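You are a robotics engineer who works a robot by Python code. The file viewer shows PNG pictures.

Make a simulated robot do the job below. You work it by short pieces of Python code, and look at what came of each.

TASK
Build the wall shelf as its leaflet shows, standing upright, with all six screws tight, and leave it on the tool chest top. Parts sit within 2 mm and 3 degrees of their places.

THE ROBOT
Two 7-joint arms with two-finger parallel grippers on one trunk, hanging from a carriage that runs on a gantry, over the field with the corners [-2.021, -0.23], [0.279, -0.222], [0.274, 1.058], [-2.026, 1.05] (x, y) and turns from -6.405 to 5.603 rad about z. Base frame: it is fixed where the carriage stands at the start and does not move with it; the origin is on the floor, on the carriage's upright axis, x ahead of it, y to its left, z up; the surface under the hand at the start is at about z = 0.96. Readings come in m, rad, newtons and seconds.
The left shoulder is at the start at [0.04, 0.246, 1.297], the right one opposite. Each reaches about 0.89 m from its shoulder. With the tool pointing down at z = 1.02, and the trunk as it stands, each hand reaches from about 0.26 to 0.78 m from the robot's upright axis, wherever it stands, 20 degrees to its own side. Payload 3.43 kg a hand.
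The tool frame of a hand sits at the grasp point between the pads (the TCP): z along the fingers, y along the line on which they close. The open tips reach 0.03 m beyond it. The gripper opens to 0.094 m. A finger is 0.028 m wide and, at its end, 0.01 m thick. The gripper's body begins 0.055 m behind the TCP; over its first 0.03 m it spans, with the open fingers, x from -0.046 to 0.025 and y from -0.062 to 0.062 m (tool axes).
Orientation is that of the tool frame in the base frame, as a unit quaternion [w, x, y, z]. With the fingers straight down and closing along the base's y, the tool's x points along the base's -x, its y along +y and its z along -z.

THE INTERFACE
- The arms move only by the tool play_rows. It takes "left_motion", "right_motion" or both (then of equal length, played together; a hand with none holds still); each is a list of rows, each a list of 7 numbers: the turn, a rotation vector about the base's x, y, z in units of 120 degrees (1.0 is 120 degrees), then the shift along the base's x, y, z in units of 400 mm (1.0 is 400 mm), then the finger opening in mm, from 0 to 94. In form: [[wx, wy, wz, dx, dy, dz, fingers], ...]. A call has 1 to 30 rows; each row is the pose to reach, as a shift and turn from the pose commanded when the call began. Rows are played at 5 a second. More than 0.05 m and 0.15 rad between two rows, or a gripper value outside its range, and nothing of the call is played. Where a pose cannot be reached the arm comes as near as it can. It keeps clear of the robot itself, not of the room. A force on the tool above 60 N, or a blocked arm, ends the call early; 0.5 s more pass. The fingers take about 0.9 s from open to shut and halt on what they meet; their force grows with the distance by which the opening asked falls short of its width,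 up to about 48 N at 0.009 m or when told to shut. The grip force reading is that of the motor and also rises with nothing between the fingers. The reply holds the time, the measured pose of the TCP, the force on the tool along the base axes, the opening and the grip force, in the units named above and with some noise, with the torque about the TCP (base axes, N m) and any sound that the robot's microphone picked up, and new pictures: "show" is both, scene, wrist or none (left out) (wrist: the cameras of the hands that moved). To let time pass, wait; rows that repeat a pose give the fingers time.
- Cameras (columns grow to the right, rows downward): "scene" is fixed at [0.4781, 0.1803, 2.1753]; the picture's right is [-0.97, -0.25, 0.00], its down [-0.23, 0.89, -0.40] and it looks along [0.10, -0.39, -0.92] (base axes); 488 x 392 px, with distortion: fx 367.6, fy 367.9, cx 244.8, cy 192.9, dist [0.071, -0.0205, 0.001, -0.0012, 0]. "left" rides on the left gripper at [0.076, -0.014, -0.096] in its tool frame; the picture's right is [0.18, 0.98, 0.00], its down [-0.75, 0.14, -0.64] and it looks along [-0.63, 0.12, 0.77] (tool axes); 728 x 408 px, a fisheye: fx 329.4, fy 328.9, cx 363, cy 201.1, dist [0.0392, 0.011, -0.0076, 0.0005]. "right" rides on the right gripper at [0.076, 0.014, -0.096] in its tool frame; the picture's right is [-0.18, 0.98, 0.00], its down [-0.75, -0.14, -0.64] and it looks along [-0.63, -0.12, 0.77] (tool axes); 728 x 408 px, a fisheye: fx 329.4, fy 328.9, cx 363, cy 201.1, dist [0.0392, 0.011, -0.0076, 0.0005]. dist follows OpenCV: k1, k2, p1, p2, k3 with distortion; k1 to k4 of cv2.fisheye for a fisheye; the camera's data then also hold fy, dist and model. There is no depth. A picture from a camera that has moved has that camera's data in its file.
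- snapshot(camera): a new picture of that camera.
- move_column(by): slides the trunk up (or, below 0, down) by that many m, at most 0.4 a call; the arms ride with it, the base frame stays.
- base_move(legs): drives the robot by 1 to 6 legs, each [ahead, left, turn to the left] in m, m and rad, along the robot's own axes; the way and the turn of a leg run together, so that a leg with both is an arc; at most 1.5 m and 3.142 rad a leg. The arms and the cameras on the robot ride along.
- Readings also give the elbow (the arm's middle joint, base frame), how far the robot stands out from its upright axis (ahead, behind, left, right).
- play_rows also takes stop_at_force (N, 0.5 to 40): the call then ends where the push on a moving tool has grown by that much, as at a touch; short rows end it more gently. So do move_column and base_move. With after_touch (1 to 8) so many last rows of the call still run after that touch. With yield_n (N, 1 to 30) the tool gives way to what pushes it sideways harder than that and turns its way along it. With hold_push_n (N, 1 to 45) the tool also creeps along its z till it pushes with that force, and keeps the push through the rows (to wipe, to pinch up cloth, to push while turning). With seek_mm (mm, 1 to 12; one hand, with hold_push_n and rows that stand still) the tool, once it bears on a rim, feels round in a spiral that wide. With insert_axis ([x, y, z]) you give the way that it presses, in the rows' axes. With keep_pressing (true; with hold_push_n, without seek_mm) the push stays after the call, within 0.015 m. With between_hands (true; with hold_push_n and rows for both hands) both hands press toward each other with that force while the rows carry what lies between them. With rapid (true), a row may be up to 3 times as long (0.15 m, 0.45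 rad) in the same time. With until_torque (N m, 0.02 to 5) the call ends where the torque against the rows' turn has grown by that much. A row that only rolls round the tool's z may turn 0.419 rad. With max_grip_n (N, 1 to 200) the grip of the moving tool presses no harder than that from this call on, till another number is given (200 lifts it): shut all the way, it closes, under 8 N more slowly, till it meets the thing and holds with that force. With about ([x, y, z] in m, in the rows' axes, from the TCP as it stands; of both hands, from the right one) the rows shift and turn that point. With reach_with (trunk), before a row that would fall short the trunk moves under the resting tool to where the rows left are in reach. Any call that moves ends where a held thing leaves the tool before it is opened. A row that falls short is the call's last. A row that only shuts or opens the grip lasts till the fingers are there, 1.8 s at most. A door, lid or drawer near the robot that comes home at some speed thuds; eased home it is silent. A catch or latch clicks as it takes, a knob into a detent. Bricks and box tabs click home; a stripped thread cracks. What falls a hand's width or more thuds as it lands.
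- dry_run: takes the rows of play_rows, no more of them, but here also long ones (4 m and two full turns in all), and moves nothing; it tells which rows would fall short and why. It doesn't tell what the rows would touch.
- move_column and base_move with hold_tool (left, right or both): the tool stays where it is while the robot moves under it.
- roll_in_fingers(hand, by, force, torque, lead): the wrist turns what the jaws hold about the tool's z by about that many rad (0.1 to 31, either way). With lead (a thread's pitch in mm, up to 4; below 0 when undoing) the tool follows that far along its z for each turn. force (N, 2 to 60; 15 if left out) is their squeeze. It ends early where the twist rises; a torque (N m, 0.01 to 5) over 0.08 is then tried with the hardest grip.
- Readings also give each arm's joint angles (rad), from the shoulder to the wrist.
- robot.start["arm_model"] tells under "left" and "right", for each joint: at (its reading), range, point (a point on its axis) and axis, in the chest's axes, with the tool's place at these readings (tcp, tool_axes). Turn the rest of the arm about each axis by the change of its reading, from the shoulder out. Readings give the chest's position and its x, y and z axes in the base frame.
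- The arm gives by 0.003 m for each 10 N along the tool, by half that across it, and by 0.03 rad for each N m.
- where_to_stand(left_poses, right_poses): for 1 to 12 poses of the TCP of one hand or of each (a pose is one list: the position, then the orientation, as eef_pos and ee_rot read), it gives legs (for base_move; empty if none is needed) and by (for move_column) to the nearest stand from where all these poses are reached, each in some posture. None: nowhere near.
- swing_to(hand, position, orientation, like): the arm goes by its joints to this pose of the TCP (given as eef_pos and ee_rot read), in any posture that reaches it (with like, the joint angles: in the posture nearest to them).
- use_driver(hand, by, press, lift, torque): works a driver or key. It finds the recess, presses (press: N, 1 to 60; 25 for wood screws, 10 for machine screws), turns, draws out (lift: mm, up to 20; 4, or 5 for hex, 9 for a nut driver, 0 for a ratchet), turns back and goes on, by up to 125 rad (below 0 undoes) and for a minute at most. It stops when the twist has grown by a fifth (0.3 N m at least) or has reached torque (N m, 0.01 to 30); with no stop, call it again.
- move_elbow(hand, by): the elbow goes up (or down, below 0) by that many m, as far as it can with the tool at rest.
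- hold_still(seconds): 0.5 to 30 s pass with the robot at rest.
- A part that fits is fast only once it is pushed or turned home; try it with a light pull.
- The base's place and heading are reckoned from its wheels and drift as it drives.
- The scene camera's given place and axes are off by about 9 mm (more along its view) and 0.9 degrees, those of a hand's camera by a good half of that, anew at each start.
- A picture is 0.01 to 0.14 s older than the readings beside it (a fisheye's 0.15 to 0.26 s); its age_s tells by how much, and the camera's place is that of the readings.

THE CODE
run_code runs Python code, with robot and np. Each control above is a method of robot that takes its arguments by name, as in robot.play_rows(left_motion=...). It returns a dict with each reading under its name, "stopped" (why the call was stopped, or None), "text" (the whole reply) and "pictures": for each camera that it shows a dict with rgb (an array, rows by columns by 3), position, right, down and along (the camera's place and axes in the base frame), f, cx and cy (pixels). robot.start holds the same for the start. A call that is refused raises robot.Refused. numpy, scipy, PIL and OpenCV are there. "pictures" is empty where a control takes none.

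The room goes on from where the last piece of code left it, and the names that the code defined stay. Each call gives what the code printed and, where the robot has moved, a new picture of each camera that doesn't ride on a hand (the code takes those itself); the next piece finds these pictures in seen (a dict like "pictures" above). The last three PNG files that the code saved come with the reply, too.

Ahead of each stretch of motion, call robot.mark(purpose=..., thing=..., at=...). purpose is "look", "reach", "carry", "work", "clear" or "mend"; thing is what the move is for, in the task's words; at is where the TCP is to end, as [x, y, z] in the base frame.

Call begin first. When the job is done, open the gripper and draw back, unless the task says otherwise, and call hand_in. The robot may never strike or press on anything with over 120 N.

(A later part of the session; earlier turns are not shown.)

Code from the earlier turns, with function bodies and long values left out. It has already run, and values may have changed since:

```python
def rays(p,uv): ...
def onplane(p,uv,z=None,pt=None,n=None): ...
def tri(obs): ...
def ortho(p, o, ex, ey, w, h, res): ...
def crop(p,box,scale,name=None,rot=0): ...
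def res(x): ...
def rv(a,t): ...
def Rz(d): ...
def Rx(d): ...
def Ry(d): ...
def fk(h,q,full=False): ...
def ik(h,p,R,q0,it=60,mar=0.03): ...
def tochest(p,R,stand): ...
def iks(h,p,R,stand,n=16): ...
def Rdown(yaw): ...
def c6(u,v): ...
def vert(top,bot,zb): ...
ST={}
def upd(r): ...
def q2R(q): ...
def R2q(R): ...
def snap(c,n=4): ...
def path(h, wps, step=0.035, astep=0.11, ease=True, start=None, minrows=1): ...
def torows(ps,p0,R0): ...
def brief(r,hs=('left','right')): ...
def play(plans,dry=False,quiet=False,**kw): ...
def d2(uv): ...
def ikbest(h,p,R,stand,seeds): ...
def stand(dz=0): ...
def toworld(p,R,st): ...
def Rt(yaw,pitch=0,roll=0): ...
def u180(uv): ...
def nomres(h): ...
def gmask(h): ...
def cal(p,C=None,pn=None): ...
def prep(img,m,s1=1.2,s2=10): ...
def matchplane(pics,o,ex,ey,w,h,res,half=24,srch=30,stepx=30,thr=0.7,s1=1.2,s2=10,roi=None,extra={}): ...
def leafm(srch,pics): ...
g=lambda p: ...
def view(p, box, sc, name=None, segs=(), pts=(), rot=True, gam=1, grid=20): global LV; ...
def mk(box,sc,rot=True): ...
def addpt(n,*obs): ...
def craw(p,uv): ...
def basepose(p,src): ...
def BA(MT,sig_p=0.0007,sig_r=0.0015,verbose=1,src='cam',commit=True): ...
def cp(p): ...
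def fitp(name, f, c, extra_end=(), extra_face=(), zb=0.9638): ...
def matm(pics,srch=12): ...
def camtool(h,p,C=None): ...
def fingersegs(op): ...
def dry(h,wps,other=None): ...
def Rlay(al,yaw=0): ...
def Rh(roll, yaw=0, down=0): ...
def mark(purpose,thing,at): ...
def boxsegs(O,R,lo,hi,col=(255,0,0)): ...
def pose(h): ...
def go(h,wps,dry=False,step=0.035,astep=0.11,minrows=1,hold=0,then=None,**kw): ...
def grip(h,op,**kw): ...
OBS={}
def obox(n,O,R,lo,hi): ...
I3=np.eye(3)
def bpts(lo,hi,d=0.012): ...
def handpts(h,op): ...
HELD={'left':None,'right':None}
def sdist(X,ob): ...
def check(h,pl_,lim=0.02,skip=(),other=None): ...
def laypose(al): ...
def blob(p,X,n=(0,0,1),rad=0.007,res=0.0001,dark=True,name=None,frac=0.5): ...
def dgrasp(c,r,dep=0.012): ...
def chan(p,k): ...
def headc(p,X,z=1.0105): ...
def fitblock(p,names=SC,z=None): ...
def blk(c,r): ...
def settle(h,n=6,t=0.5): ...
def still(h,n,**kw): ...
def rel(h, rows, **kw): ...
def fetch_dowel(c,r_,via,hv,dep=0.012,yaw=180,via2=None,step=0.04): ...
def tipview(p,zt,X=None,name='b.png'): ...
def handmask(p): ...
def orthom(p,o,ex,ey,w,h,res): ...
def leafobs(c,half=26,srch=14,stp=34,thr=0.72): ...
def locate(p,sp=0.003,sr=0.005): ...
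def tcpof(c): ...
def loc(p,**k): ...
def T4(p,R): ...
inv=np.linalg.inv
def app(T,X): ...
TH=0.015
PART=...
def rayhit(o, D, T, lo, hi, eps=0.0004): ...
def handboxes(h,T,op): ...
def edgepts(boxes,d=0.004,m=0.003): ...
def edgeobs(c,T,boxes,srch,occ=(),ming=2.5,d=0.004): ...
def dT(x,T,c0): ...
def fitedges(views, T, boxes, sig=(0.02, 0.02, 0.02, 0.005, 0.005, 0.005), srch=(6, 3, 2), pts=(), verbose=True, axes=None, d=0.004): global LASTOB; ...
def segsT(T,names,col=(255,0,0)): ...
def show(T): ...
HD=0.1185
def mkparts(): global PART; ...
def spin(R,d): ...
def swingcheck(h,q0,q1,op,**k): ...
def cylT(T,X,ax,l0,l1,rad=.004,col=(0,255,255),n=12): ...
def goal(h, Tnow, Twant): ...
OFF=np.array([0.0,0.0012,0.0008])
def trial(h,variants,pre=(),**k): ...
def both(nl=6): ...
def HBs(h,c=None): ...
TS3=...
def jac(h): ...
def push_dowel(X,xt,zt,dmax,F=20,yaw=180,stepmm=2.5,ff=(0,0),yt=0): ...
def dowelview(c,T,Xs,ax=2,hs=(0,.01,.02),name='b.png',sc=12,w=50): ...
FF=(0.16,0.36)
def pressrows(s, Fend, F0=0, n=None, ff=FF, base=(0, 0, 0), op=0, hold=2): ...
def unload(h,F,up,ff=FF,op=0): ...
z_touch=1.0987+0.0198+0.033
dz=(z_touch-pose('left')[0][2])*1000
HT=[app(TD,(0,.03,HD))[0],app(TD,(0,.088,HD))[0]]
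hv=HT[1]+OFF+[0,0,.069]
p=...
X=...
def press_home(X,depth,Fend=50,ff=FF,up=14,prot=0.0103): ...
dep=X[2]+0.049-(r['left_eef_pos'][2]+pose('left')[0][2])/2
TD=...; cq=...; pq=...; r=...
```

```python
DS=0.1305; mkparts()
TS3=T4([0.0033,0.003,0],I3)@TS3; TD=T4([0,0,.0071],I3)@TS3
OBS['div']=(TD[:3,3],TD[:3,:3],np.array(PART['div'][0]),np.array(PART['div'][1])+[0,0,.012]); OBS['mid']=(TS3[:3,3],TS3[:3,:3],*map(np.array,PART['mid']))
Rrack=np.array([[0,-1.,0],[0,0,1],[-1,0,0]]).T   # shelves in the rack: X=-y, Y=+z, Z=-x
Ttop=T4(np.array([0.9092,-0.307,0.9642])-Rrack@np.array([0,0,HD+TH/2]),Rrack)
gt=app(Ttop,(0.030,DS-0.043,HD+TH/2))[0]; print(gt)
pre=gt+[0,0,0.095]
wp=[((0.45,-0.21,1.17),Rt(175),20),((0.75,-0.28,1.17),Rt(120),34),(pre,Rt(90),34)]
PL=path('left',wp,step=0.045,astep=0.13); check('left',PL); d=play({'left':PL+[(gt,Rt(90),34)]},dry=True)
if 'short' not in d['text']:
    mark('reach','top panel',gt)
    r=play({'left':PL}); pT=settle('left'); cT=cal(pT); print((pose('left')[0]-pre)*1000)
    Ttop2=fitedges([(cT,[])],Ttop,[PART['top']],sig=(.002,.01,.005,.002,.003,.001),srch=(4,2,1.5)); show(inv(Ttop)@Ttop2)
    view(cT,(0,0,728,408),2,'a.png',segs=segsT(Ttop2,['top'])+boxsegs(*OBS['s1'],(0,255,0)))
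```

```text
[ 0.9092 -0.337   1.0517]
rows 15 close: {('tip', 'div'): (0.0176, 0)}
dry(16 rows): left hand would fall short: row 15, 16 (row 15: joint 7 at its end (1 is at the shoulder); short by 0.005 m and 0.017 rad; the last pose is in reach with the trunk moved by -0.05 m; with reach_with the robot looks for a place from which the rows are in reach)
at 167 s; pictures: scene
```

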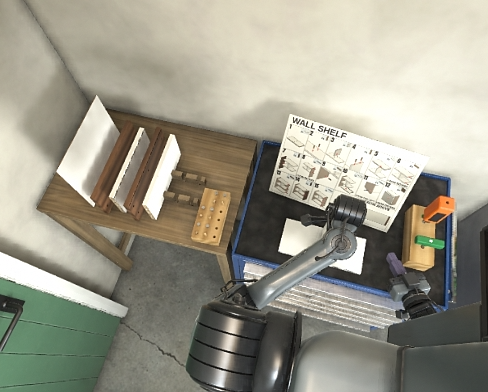

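```python
gt=app(Ttop,(-0.030,DS+0.010,HD+TH/2))[0]; print(gt)
pre=gt+[0,0,0.045]
Th=T4([0,0,.024],I3)@TD@inv(inv(T4(gt,Rt(90)))@Ttop); hp,hR=Th[:3,3],Th[:3,:3]; print(hp,hR.T)
back=[(gt,Rt(90),34),(gt+[0,0,.08],Rt(90),0),((0.72,-0.25,1.22),Rt(100),0),((0.56,-0.20,1.24),Rx(-35)@Rt(145),0),(hp+[.07,0,.04],Rx(-80)@Rt(175),0),(hp,hR,0)]
for n,wp in dict(a=[((0.45,-0.21,1.17),Rt(175),20),((0.75,-0.26,1.17),Rt(120),34),(pre,Rt(90),34)],b=[((0.45,-0.21,1.19),Rt(150),20),((0.7,-0.25,1.19),Rt(95),34),(pre,Rt(90),34)]).items():
    print(n); PL=path('left',wp,step=0.045,astep=0.13); d=play({'left':PL},dry=True); dry('left',wp+back)
```

```text
[ 0.9092 -0.277   1.1047]
[ 0.3095 -0.1414  1.129 ] [[ 0.9996 -0.0282  0.001 ]
 [-0.001   0.0005  1.    ]
 [-0.0282 -0.9996  0.0005]]
a
dry(15 rows): every row is in reach
left hand would fall short: row 6, 7, 8, 9 (row 6: joint 6, 7 at its end (1 is at the shoulder); short by 0.085 m and 0.087 rad; another posture of the arm reaches the last pose; with reach_with the robot looks for a place from which the rows are in reach)
b
dry(18 rows): every row is in reach
left hand would fall short: row 6, 7, 8, 9 (row 6: joint 6, 7 at its end (1 is at the shoulder); short by 0.086 m and 0.087 rad; another posture of the arm reaches the last pose; with reach_with the robot looks for a place from which the rows are in reach)
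at 167 s; pictures: scene
```

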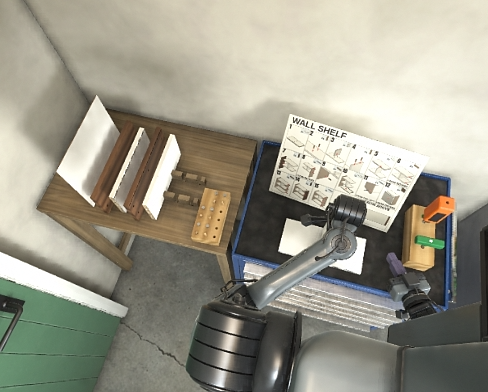

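```python
def swing(h,p,R,seed,op=30,lim=.04):
    st=stand(); b=ikbest(h,p,R,st,[np.array(s_,float) for s_ in seed]); print('posture',b)
    swingcheck(h,np.array(ST[h+'_joint angles']),b[1],op,lim=lim)
    r=upd(robot.swing_to(hand=h,position=[float(x) for x in p],orientation=R2q(R),like=[float(x) for x in b[1]])); brief(r,[h]); return r
ELB=[[1.42,0.93,-2.05,1.06,-0.99,0.2,-1.37]]
s0=np.array([0.52,-0.21,1.17]); st=stand()
q0,e=ik('left',*tochest(s0,Rt(165),st),np.array(ST['left_joint angles'])); pre=gt+[0,0,.065]
b=ikbest('left',pre,Rt(90),st,[np.array(ELB[0])]); print(q0,b); swingcheck('left',q0,b[1],34,lim=.04)
```

```text
[ 0.0291  0.2312 -0.2705  1.943   0.6159 -1.9771 -2.146 ] (np.float64(0.4033129056458713), array([ 1.4252,  0.9924, -2.0486,  0.7972, -1.0628,  0.3433, -1.6645]))
path [[0.52, -0.21, 1.17], [0.49, -0.35, 1.18], [0.47, -0.43, 1.16], [0.55, -0.45, 1.11], [0.73, -0.39, 1.1], [0.91, -0.28, 1.17]]
rows 21 close: {('tip', 'leaflet'): (-0.0097, 12), ('fing', 'leaflet'): (0.0043, 11), ('tip', 'top'): (0.0216, 19)}
at 167 s; pictures: none, as the robot has not moved
```

```python
pre=gt+[0,0,.045]
wp=[((0.45,-0.21,1.16),Rt(175),20),((0.75,-0.26,1.15),Rt(120),34),(pre,Rt(90),34)]
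tail=[((0.50,-0.17,1.19),Rx(-65)@Rt(175),0),(hp+[.07,0,.035],Rx(-88)@Rt(178),0),(hp,hR,0)]
BK_={'a':[(gt+[0,0,.065],Rt(90),0),((0.79,-0.26,1.172),Rt(95),0),((0.70,-0.22,1.18),Rx(-12)@Rt(145),0),((0.6,-0.19,1.18),Rx(-40)@Rt(170),0)]+tail,
'b':[(gt+[0,0,.065],Rt(90),0),((0.80,-0.29,1.172),Rt(100),0),((0.72,-0.25,1.18),Rx(-15)@Rt(155),0),((0.6,-0.2,1.18),Rx(-45)@Rt(175),0)]+tail}
HELD['left']=app(inv(T4(gt,Rt(90)))@Ttop,bpts(*PART['top'])); otop=OBS.pop('top')
for n,w in BK_.items():
    dry('left',wp+[(gt,Rt(90),34)]+w); check('left',path('left',w,start=(gt,Rt(90))))
HELD['left']=None; OBS['top']=otop
```

```text
left hand would fall short: row 8, 9, 10, 11 (row 8: the arm would meet the robot's body; short by 0.073 m and 0.471 rad; another posture of the arm reaches the last pose; with reach_with the robot looks for a place from which the rows are in reach)
rows 31 close: {('held', 'comb'): (-0.017, 0), ('held', 'block'): (0.0084, 10), ('held', 'div'): (0.012, 30), ('tip', 'div'): (0.0087, 30)}
left hand would fall short: row 8, 9, 10, 11 (row 8: the arm would meet the robot's body; short by 0.112 m and 0.541 rad; another posture of the arm reaches the last pose; with reach_with the robot looks for a place from which the rows are in reach)
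rows 30 close: {('held', 'comb'): (-0.0167, 0), ('held', 'block'): (0.0082, 9), ('held', 'div'): (0.012, 29), ('tip', 'div'): (0.0087, 29)}
at 167 s; pictures: scene
```

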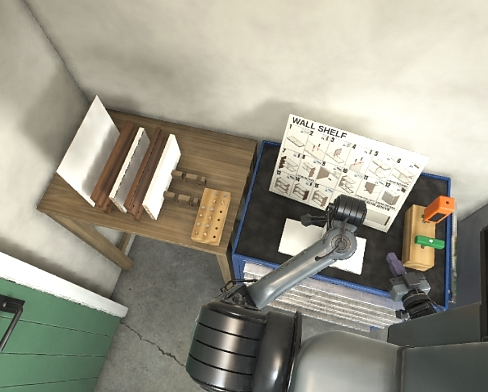

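```python
def selfmotion(h,p,R,q0,st,stp=0.15):
    pc,Rc=tochest(p,R,st); out=[]
    for sg in (1,-1):
        q=np.array(q0); prev=None; L=[]
        for k in range(60):
            pp,RR,pts,axs=fk(h,q,True); nv=np.linalg.svd(np.r_[np.cross(axs,pp-pts).T,0.3*axs.T])[2][-1]
            if prev is None: nv*=sg
            elif nv@prev<0: nv=-nv
            prev=nv; q2,e=ik(h,pc,Rc,q+stp*nv,mar=0.0)
            if e>1e-3 or np.linalg.norm(q2-q)<stp*.4: break
            q=q2; L.append(q)
        out=(L[::-1]+[np.array(q0)]) if sg==1 else out+L
    return out
def minclear(h,q0,q1,op):
    st=stand(); best=(9,None)
    for f in np.linspace(0,1,15):
        p,R=toworld(*fk(h,q0+f*(q1-q0)),st); X=np.vstack(list(handpts(h,op).values())+([HELD[h]] if HELD[h] is not None else []))@R.T+p
        for n,ob in OBS.items():
            d=sdist(X,ob)
            if d<best[0]: best=(round(float(d),3),n)
    return best
s0=np.array([0.50,-0.17,1.15]); Rs=Rx(-10)@Rt(170)
q0,e=ik('left',*tochest(s0,Rs,st),np.array(ST['left_joint angles'])); print(q0,e)
E0=np.array([0.80,-0.2,1.18]); RE=Rt(120)
qe,e=ik('left',*tochest(E0,RE,st),np.array(ELB[0]))
for q in selfmotion('left',E0,RE,qe,st,0.3): print(np.round(q,2),np.round(toworld(fk('left',q,True)[2][3],I3,st)[0],2),minclear('left',q0,q,20))
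```

```text
[-0.163   0.2649 -0.3686  2.0961  0.788  -1.73   -2.0977] 2.3226255592659926e-06
[ 1.92  1.21 -2.57  1.61 -0.9   0.1  -0.68] [0.83 0.03 1.62] (0.079, 'leaflet')
[ 1.81  1.26 -2.39  1.6  -0.98  0.06 -0.73] [0.83 0.04 1.6 ] (0.078, 'leaflet')
[ 1.64  1.29 -2.16  1.58 -1.05  0.01 -0.77] [0.83 0.05 1.59] (0.076, 'leaflet')
[ 1.47  1.32 -1.93  1.57 -1.11 -0.02 -0.8 ] [0.84 0.05 1.57] (0.077, 'leaflet')
[ 1.29  1.33 -1.7   1.56 -1.16 -0.06 -0.83] [0.84 0.06 1.56] (0.076, 'leaflet')
[ 1.11  1.33 -1.48  1.55 -1.21 -0.1  -0.86] [0.84 0.06 1.55] (0.077, 'leaflet')
[ 0.93  1.32 -1.25  1.54 -1.26 -0.14 -0.88] [0.84 0.07 1.54] (0.08, 'leaflet')
[ 0.75  1.3  -1.02  1.52 -1.32 -0.19 -0.91] [0.83 0.07 1.52] (0.084, 'leaflet')
[ 0.59  1.26 -0.79  1.51 -1.38 -0.25 -0.94] [0.83 0.08 1.51] (0.088, 'block')
[ 0.45  1.2  -0.56  1.49 -1.46 -0.32 -0.98] [0.82 0.08 1.48] (0.085, 'block')
at 167 s; pictures: none, as the robot has not moved
```

```python
E0=np.array([0.85,-0.22,1.185]); RE=Rt(100)
qe,e=ik('left',*tochest(E0,RE,st),np.array([1.47,1.3,-1.93,1.4,-1.1,0,-1.2])); print(qe,e,minclear('left',q0,qe,34))
mark('reach','top panel',gt)
PL=path('left',[((0.38,-0.19,1.158),Rt(178),10),(s0,Rs,34)]); d=play({'left':PL},dry=True)
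if 'short' not in d['text'] and minclear('left',q0,qe,34)[0]>0.04:
    r=play({'left':PL})
    print(minclear('left',np.array(ST['left_joint angles']),qe,34))
    r=upd(robot.swing_to(hand='left',position=[float(x) for x in E0],orientation=R2q(RE),like=[float(x) for x in qe])); brief(r,['left'])
    r=go('left',[(pre,Rt(90),34)],step=.025)
    pT=settle('left'); cT=cal(pT); print((pose('left')[0]-pre)*1000)
    Ttop2=fitedges([(cT,[])],Ttop,[PART['top']],sig=(.002,.01,.005,.002,.003,.001),srch=(4,2,1.5)); show(inv(Ttop)@Ttop2)
    view(cT,(0,0,728,408),2,'a.png',segs=segsT(Ttop2,['top'])+boxsegs(*OBS['s1'],(0,255,0)))
```

```text
[ 1.4763  1.2713 -1.9344  1.3563 -1.1206  0.0662 -1.2991] 5.336540462002285e-06 (0.049, 'leaflet')
dry(6 rows): every row is in reach
t=168.2 stopped=None
 left p=[0.4989, -0.1687, 1.1497] q=[0.088, 0.992, -0.086, 0.007] F=[0.0, -0.3, -0.6] T=[0.01, -0.01, 0.0] open=0.0342 gf=0.0 j=[-0.18, 0.25, -0.36, 2.1, 0.75, -1.72, -2.07]
 left joints allow a turn about the tool's z of: [1.571, -1.396]
(0.05, 'leaflet')
t=172.1 stopped=None
 left p=[0.8501, -0.2195, 1.1854] q=[0.002, 0.766, -0.643, 0.002] F=[0.0, -0.1, -0.2] T=[0.01, 0.01, 0.01] open=0.0342 gf=0.1 j=[1.45, 1.28, -1.89, 1.36, -1.13, 0.05, -1.31]
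t=173.6 stopped=None
 left p=[0.9076, -0.2782, 1.1505] q=[0.002, -0.707, 0.707, 0.002] F=[0.6, 0.2, -0.2] T=[0.02, -0.03, 0.0] open=0.0342 gf=0.1 j=[1.35, 0.96, -1.99, 0.72, -1.06, 0.34, -1.7]
 left joints allow a turn about the tool's z of: [1.571, -5.236]
[ 0.1393 -1.6503  1.5034]
delta (mrad,mm) [-0.3 22.1  2.  -0.   2.6 -2.1] sd [1.99 0.63 0.51 0.06 0.81 0.57] [(157, 0.1)]
[-0.0028 -0.0049  0.0015] rotvec deg [-1.27  0.11  0.02]
at 174 s; pictures: scene, a.png
```

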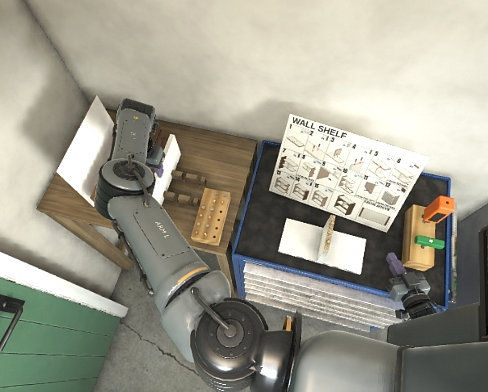

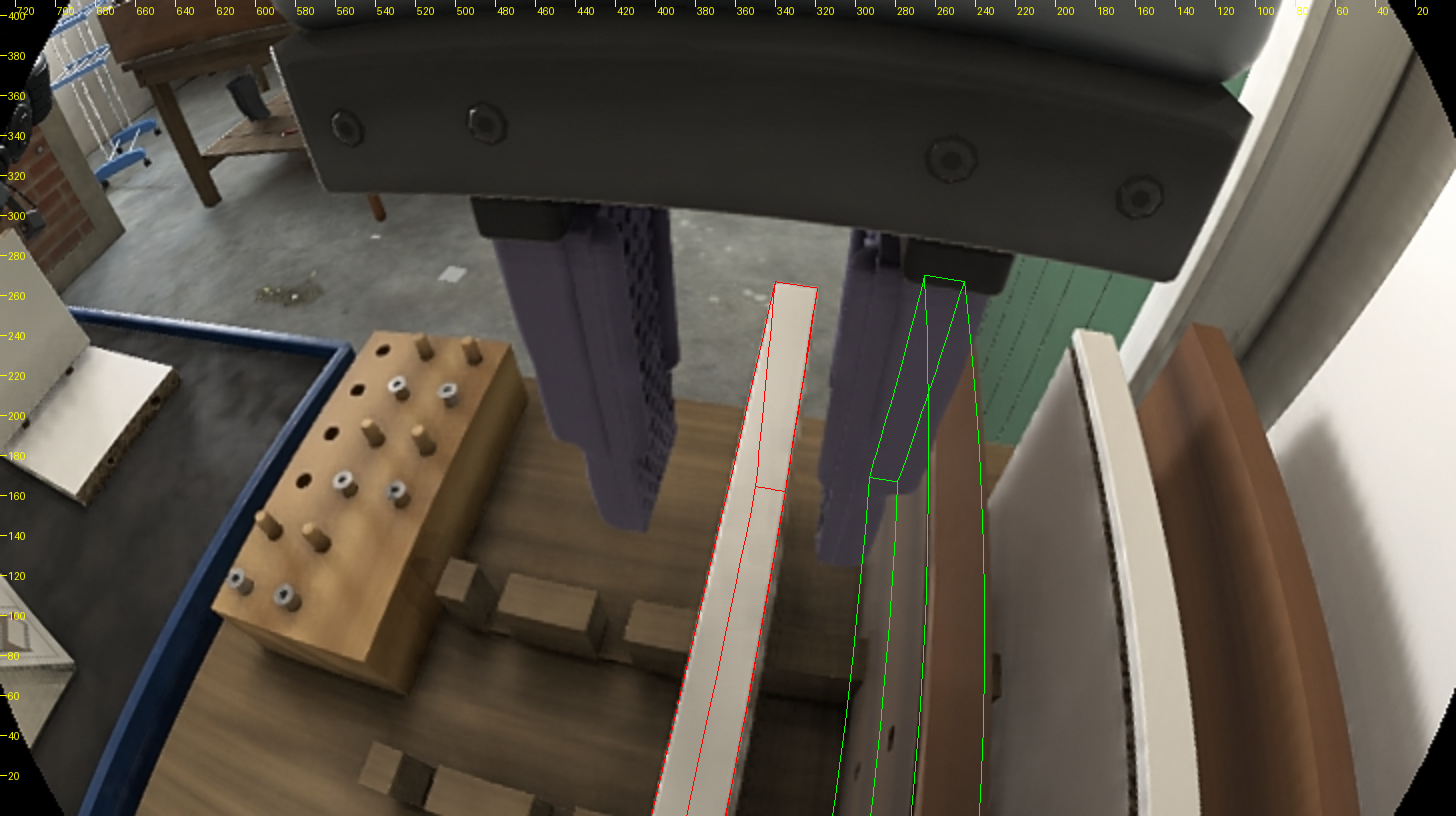

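```python
gt=np.array([0.9104,-0.277,1.1038])
r=go('left',[(gt,Rt(90),30)],step=0.02,hold=1,then=0)
tp,tR=pose('left'); print((tp-gt)*1000)
Ttop=T4(np.array([tp[0],-0.306,0.9638])-Rrack@np.array([0,0,HD+TH/2]),Rrack)
INH=inv(T4(tp,tR))@Ttop; INH[:3,:3]=np.round(INH[:3,:3]); INH[:3,3]=app(inv(T4(tp,tR)),app(Ttop,(0,DS,HD+TH/2)))[0]*[1,0,1]-INH[:3,:3]@np.array([0,DS,HD+TH/2]); print(INH)
HELD['left']=app(INH,bpts(*PART['top'])); OBS.pop('top')
Th=T4([0,0,.026],I3)@TD@inv(INH); hp,hR=Th[:3,3]+OFF,Th[:3,:3]
wp=[(tp+[0,0,.075],tR,0),((0.76,-0.26,1.20),Rt(100),0),((0.62,-0.21,1.22),Rx(-35)@Rt(150),0),((0.47,-0.16,1.19),Rx(-75)@Rt(175),0),(hp+[.05,0,.025],hR,0),(hp,hR,0)]
PL=path('left',wp,step=0.036,astep=0.125); check('left',PL,other=('right',pose('right'),0)); d=play({'left':PL},dry=True)
```

```text
t=175.6 stopped=None
 left p=[0.9103, -0.2759, 1.1042] q=[0.0, 0.708, -0.706, 0.001] F=[0.1, -0.2, -0.1] T=[-0.11, -0.03, -0.03] open=0.0149 gf=48.3 j=[1.22, 0.86, -2.0, 0.55, -0.95, 0.43, -1.69]
 left_mean force: [0.03, 0.23, 0.49]
 right_mean force: [0.38, 0.26, -0.01]
 left joints allow a turn about the tool's z of: [1.745, -4.887]
[-0.1224  1.4567 -1.5596]
[[ 1.      0.     -0.      0.0304]
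 [ 0.     -0.      1.     -0.126 ]
 [ 0.     -1.     -0.      0.1385]
 [ 0.      0.      0.      1.    ]]
rows 28 close: {('held', 'comb'): (-0.0171, 0), ('tip', 'div'): (0.0102, 27), ('held', 'div'): (0.0148, 27)}
dry(28 rows): every row is in reach
at 176 s; pictures: scene
```

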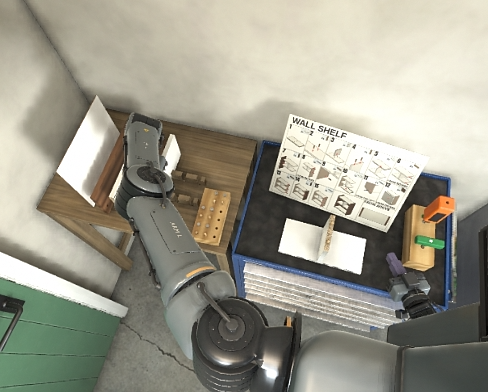

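```python
mark('carry','top panel',hp)
r=play({'left':PL})
cl,cr=both(); tp,tR=tcpof(cl); Tt=T4(tp,tR)@INH
S=segsT(Tt,['top'])+segsT(TD,['div'],(0,255,0))+cylT(Tt,(0,.03,HD),2,0,0)+cylT(Tt,(0,.088,HD),2,0,0)
view(cr,(440,60,728,300),5,'a.png',segs=S,gam=.8); view(cl,(150,0,550,310),3.5,'b.png',segs=S)
```

```text
t=181.7 stopped=None
 left p=[0.3083, -0.1432, 1.1336] q=[0.704, 0.71, -0.011, -0.01] F=[-0.1, -0.3, -3.4] T=[0.24, 0.06, 0.02] open=0.0149 gf=48.1 j=[-0.17, 0.22, -1.2, 1.53, 1.21, 0.19, -1.32]
 left joints allow a turn about the tool's z of: [1.745, -4.189]
located left 27 0.07 [ 1.8  1.4  0.3  1.   0.7 -1.4]
located right 185 0.06 [-5.6 -3.2 -1.7 -1.   4.  -5. ]
at 182 s; pictures: scene, a.png, b.png
```

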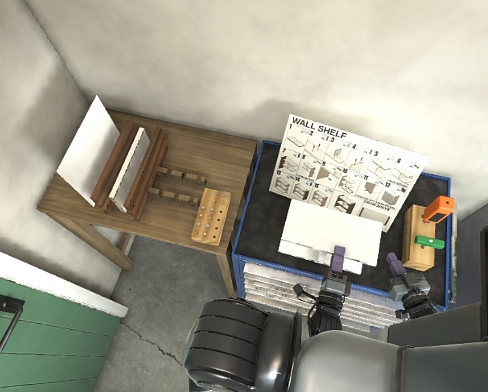

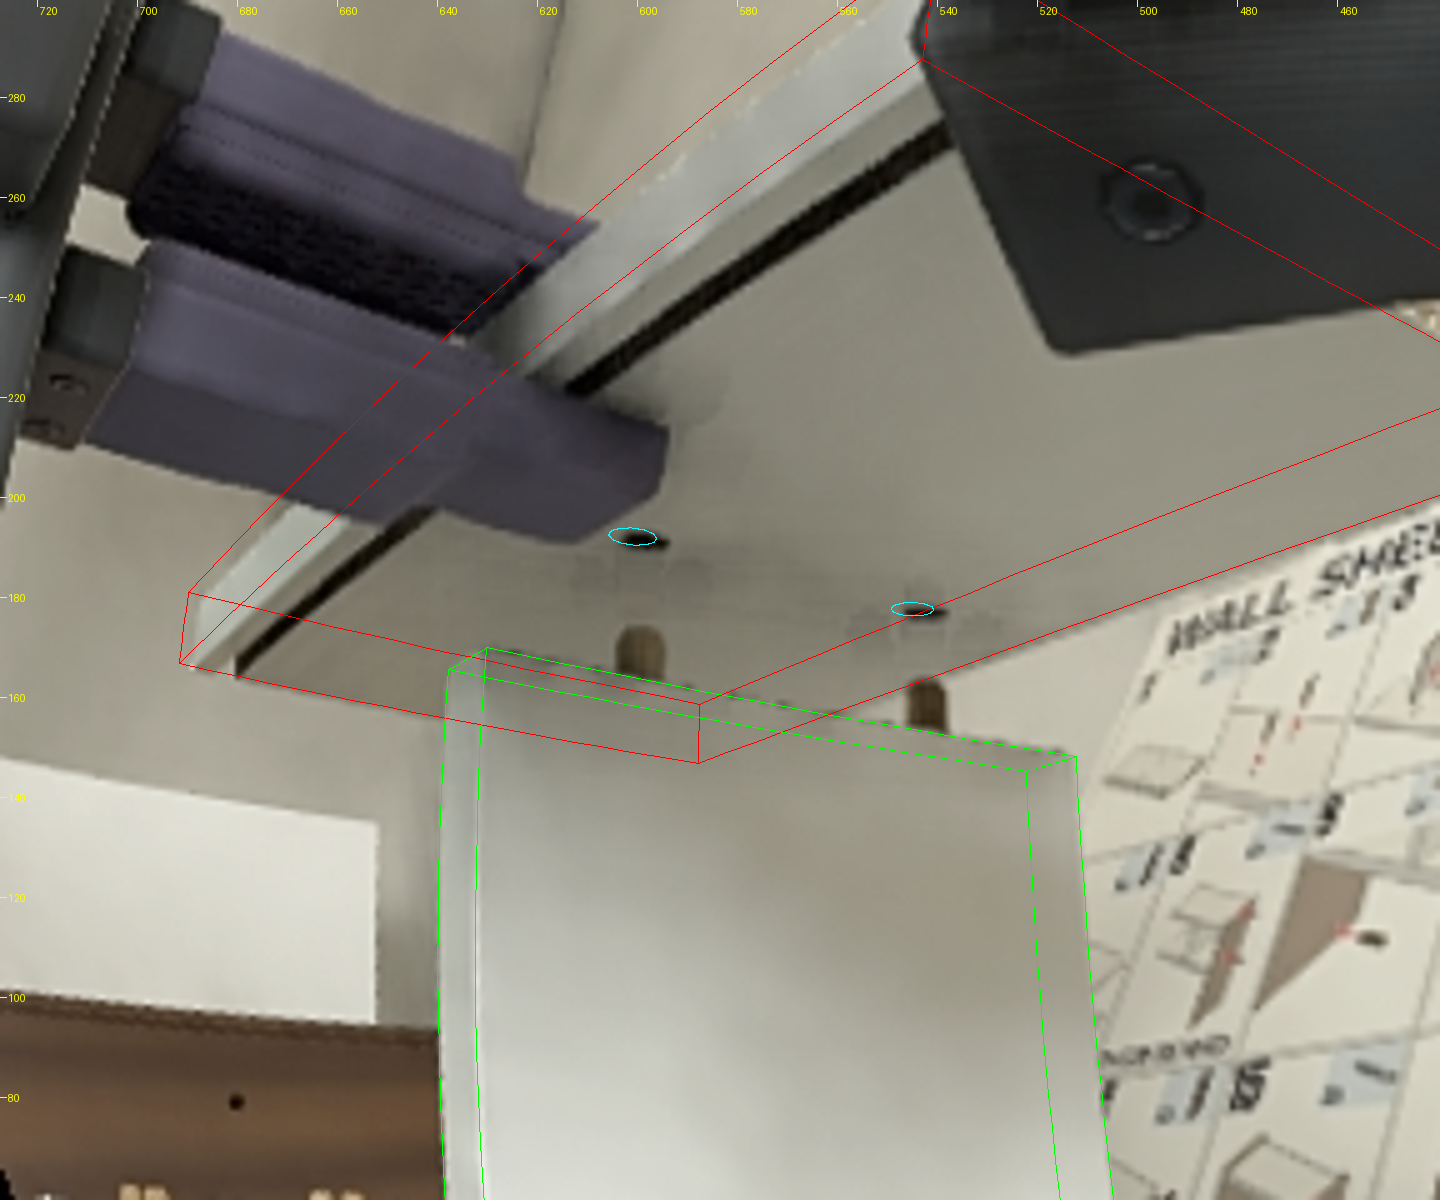

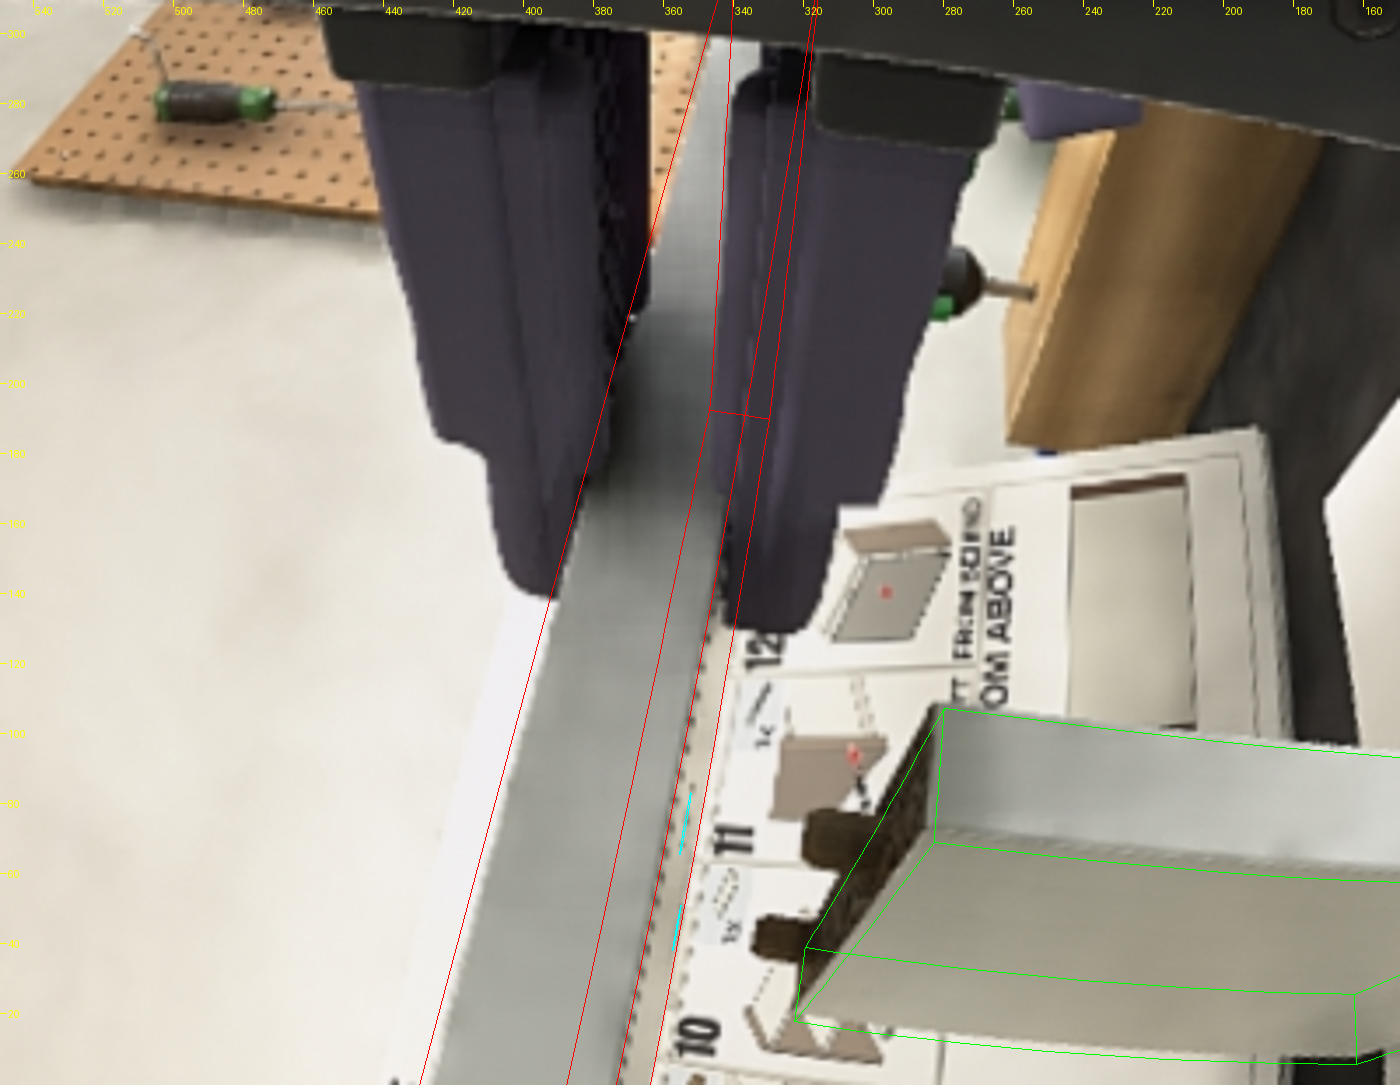

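```python
def darkc(p,uv,w=(7,4),it=2):
    g_=p['rgb'].astype(float).mean(2); u,v=uv
    for i in range(it):
        x0,y0=int(round(u))-w[0],int(round(v))-w[1]; a=g_[y0:y0+2*w[1]+1,x0:x0+2*w[0]+1]
        bg=np.median(np.r_[a[0],a[-1],a[:,0],a[:,-1]]); m=np.clip(bg-a-0.25*(bg-a.min()),0,None); yy,xx=np.mgrid[:a.shape[0],:a.shape[1]]
        u,v=x0+(m*xx).sum()/m.sum(),y0+(m*yy).sum()/m.sum()
    return np.array([u,v])
def byedge():
    for c_,o_,e_ in LASTOB: print('  ',c_['cam'],{int(k):(int((o_[:,8]==k).sum()),round(float(np.median(e_[o_[:,8]==k])),2)) for k in np.unique(o_[:,8])})
f=mk((440,60,728,300),5); hb=darkc(cr,f(643,541)); hf=darkc(cr,f(922,612)); print(hb,hf)
psn=snap('scene',8); csn=loc(psn,sp=.002,sr=.002)
HB=HBs('left',cl)
TD=fitedges([(cl,[(Tt,*PART['top'])]),(cr,HB)],TD,[PART['div']],sig=(.005,.005,.005,.002,.002,.002),srch=(3,2,1.5)); byedge()
Tt=fitedges([(cl,[]),(cr,HB+[(TD,*PART['div'])])],Tt,[PART['top']],sig=(.01,.01,.01,.002,.003,.002),srch=(4,2,1.5),pts=[(cr,(0,.088,HD),hb),(cr,(0,.03,HD),hf)]); byedge()
show(inv(TD)@Tt); print(app(inv(TD)@Tt,[(0,.03,HD),(0,.088,HD)]))
S=segsT(Tt,['top'])+segsT(TD,['div'],(0,255,0))+cylT(Tt,(0,.03,HD),2,0,0)+cylT(Tt,(0,.088,HD),2,0,0)+cylT(TD,(0,.03,HD),2,0,.0115)+cylT(TD,(0,.088,HD),2,0,.01)
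view(cr,(520,135,700,215),8,'a.png',segs=S,gam=.8); view(csn,(270,190,400,290),10,'b.png',segs=segsT(Tt,['top']),rot=False); view(cl,(270,10,400,130),9,'c.png',segs=S)
```

```text
[598.7253 191.2082] [542.5778 176.8054]
located scene 314 0.05 [-0.1 -0.1  0.3 -0.2  0.4  0.2]
delta (mrad,mm) [ 3.2 -1.9 -5.3 -1.2  0.3  0.9] sd [0.99 0.88 0.72 0.04 0.06 0.05] [(158, 0.2), (136, 0.58)]
   left {1: (2, -0.37), 2: (3, -0.43), 3: (3, 0.09), 5: (28, 0.16), 6: (22, 0.17), 7: (27, 0.14), 9: (28, 0.35), 10: (29, -0.09), 11: (16, -0.39)}
   right {3: (2, 0.88), 4: (20, 0.79), 6: (28, 0.65), 8: (29, 0.87), 9: (28, 0.24), 11: (29, -0.23)}
delta (mrad,mm) [ 0.7  3.3 -2.5 -0.3 -2.7 -0.3] sd [0.63 0.92 1.04 0.2  0.08 0.04] [(48, 0.24), (142, 0.13)]
pts [[-0.7, -0.1], [-0.1, 0.0]]
   left {0: (22, -0.2), 2: (10, 0.14), 3: (16, -0.14)}
   right {0: (42, 0.1), 2: (45, -0.09), 3: (30, 0.24), 4: (7, -0.92), 5: (15, 0.12), 11: (3, 0.18)}
[0.0008 0.0007 0.0236] rotvec deg [ 0.33  0.36 -0.05]
[[0.0015 0.03   0.1423]
 [0.0016 0.088  0.1426]]
at 182 s; pictures: a.png, b.png, c.png
```

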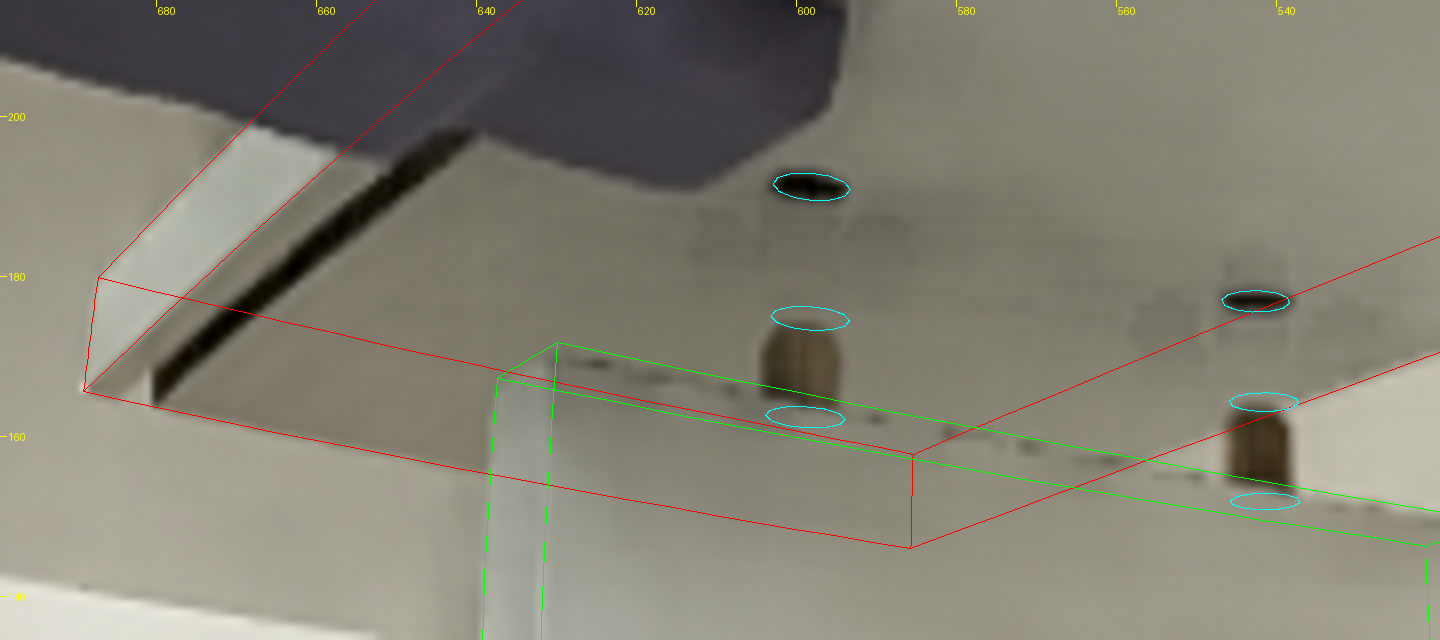

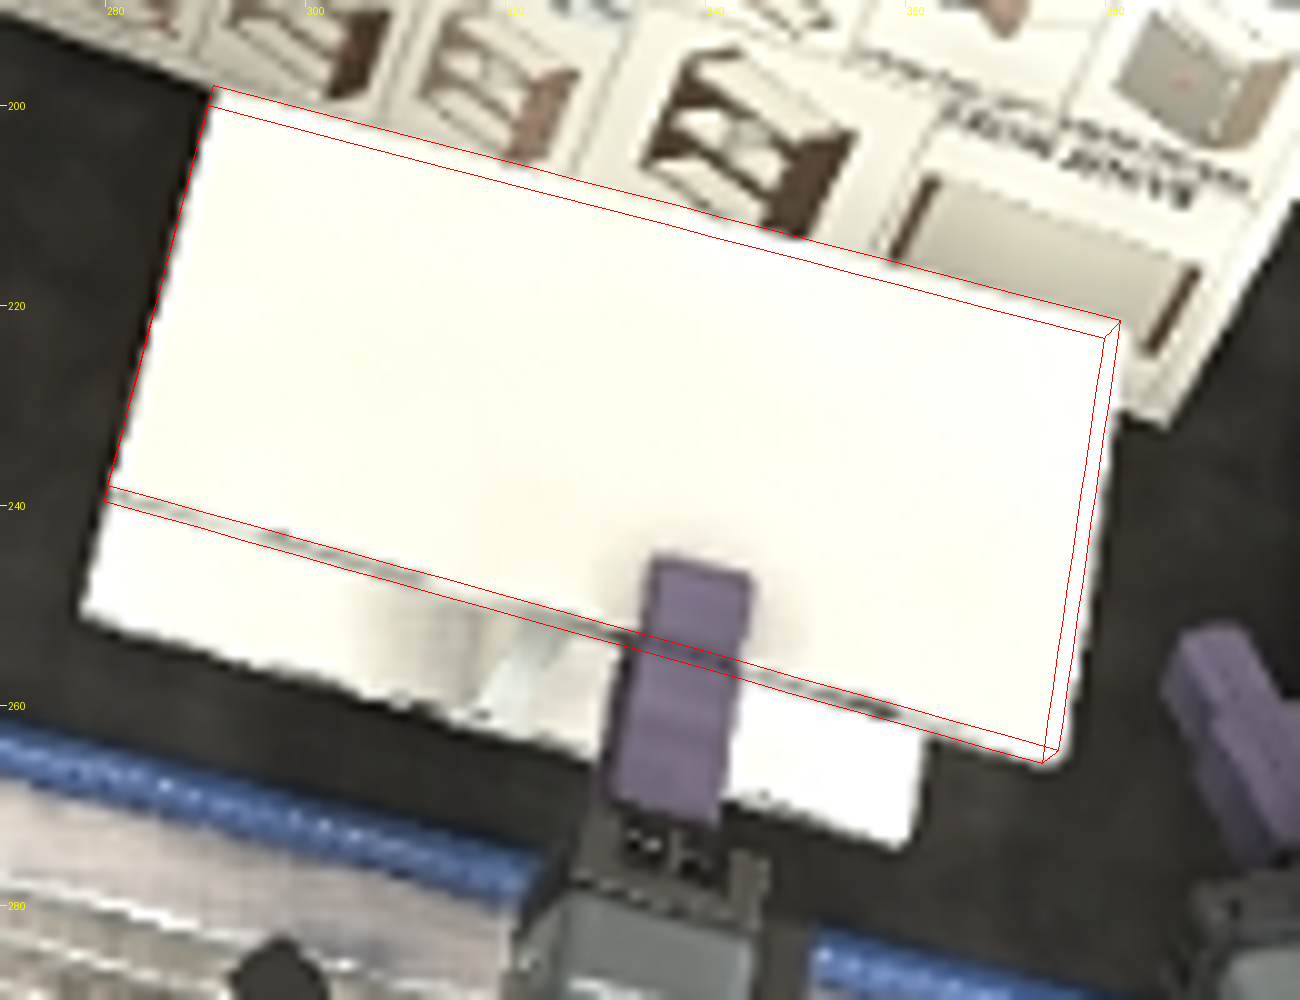

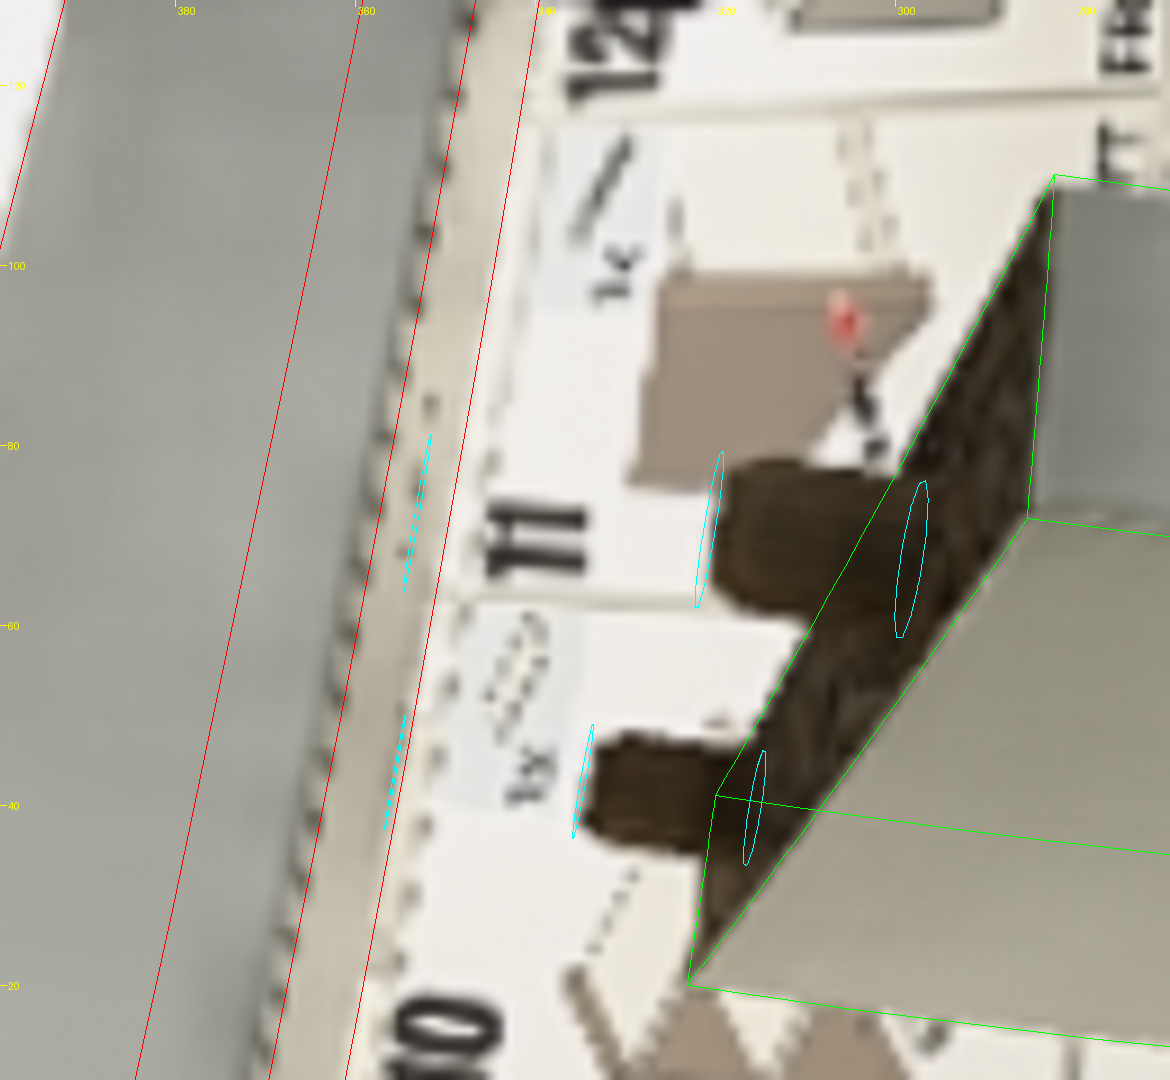

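```python
a,Ra=goal('left',Tt,T4([0.0006,0,0],I3)@TD)
mark('work','top panel',a)
hs=[.019,.016,.014]+list(np.arange(.0125,-.003,-.0015))
r=play({'left':[(a+[0,0,z],Ra,0) for z in hs]},stop_at_force=8)
print((pose('left')[0]-a)*1000)
pq=settle('right'); cr=loc(pq)
Tt2=fitedges([(cr,HBs('left')+[(TD,*PART['div'])])],T4([0,0,.007],I3)@TD,[PART['top']],sig=(.01,.01,.005,.001,.001,.004),srch=(6,3,1.5)); show(inv(TD)@Tt2)
view(cr,(480,115,700,215),6.5,'a.png',gam=.8)
```

```text
t=185.1 stopped=stopped in row 12 (left hand): the force on the tool changed by as much as was asked; the commanded pose now lies on the row's line, as far along as the tool got
 left p=[0.3071, -0.1428, 1.1133] q=[0.713, 0.701, -0.012, -0.007] F=[-0.6, 0.2, 1.4] T=[0.15, 0.05, 0.04] open=0.0149 gf=48.2 j=[-0.17, 0.17, -1.18, 1.41, 1.22, 0.25, -1.25]
 left joints allow a turn about the tool's z of: [1.745, -4.014]
 stopped in row 12 (left hand): the force on the tool changed by as much as was asked; the commanded pose now lies on the row's line, as far along as the tool got
[0.0195 0.6521 4.1422]
located right 153 0.05 [-6.  -3.2 -2.1 -1.   4.3 -5.2]
delta (mrad,mm) [-15.   -5.9   4.2   0.2   0.4  -1. ] sd [1.47 0.95 1.3  0.3  0.27 0.15] [(158, 0.17)]
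[ 0.0013 -0.0015  0.007 ] rotvec deg [-0.85 -0.37  0.25]
at 186 s; pictures: scene, a.png
```

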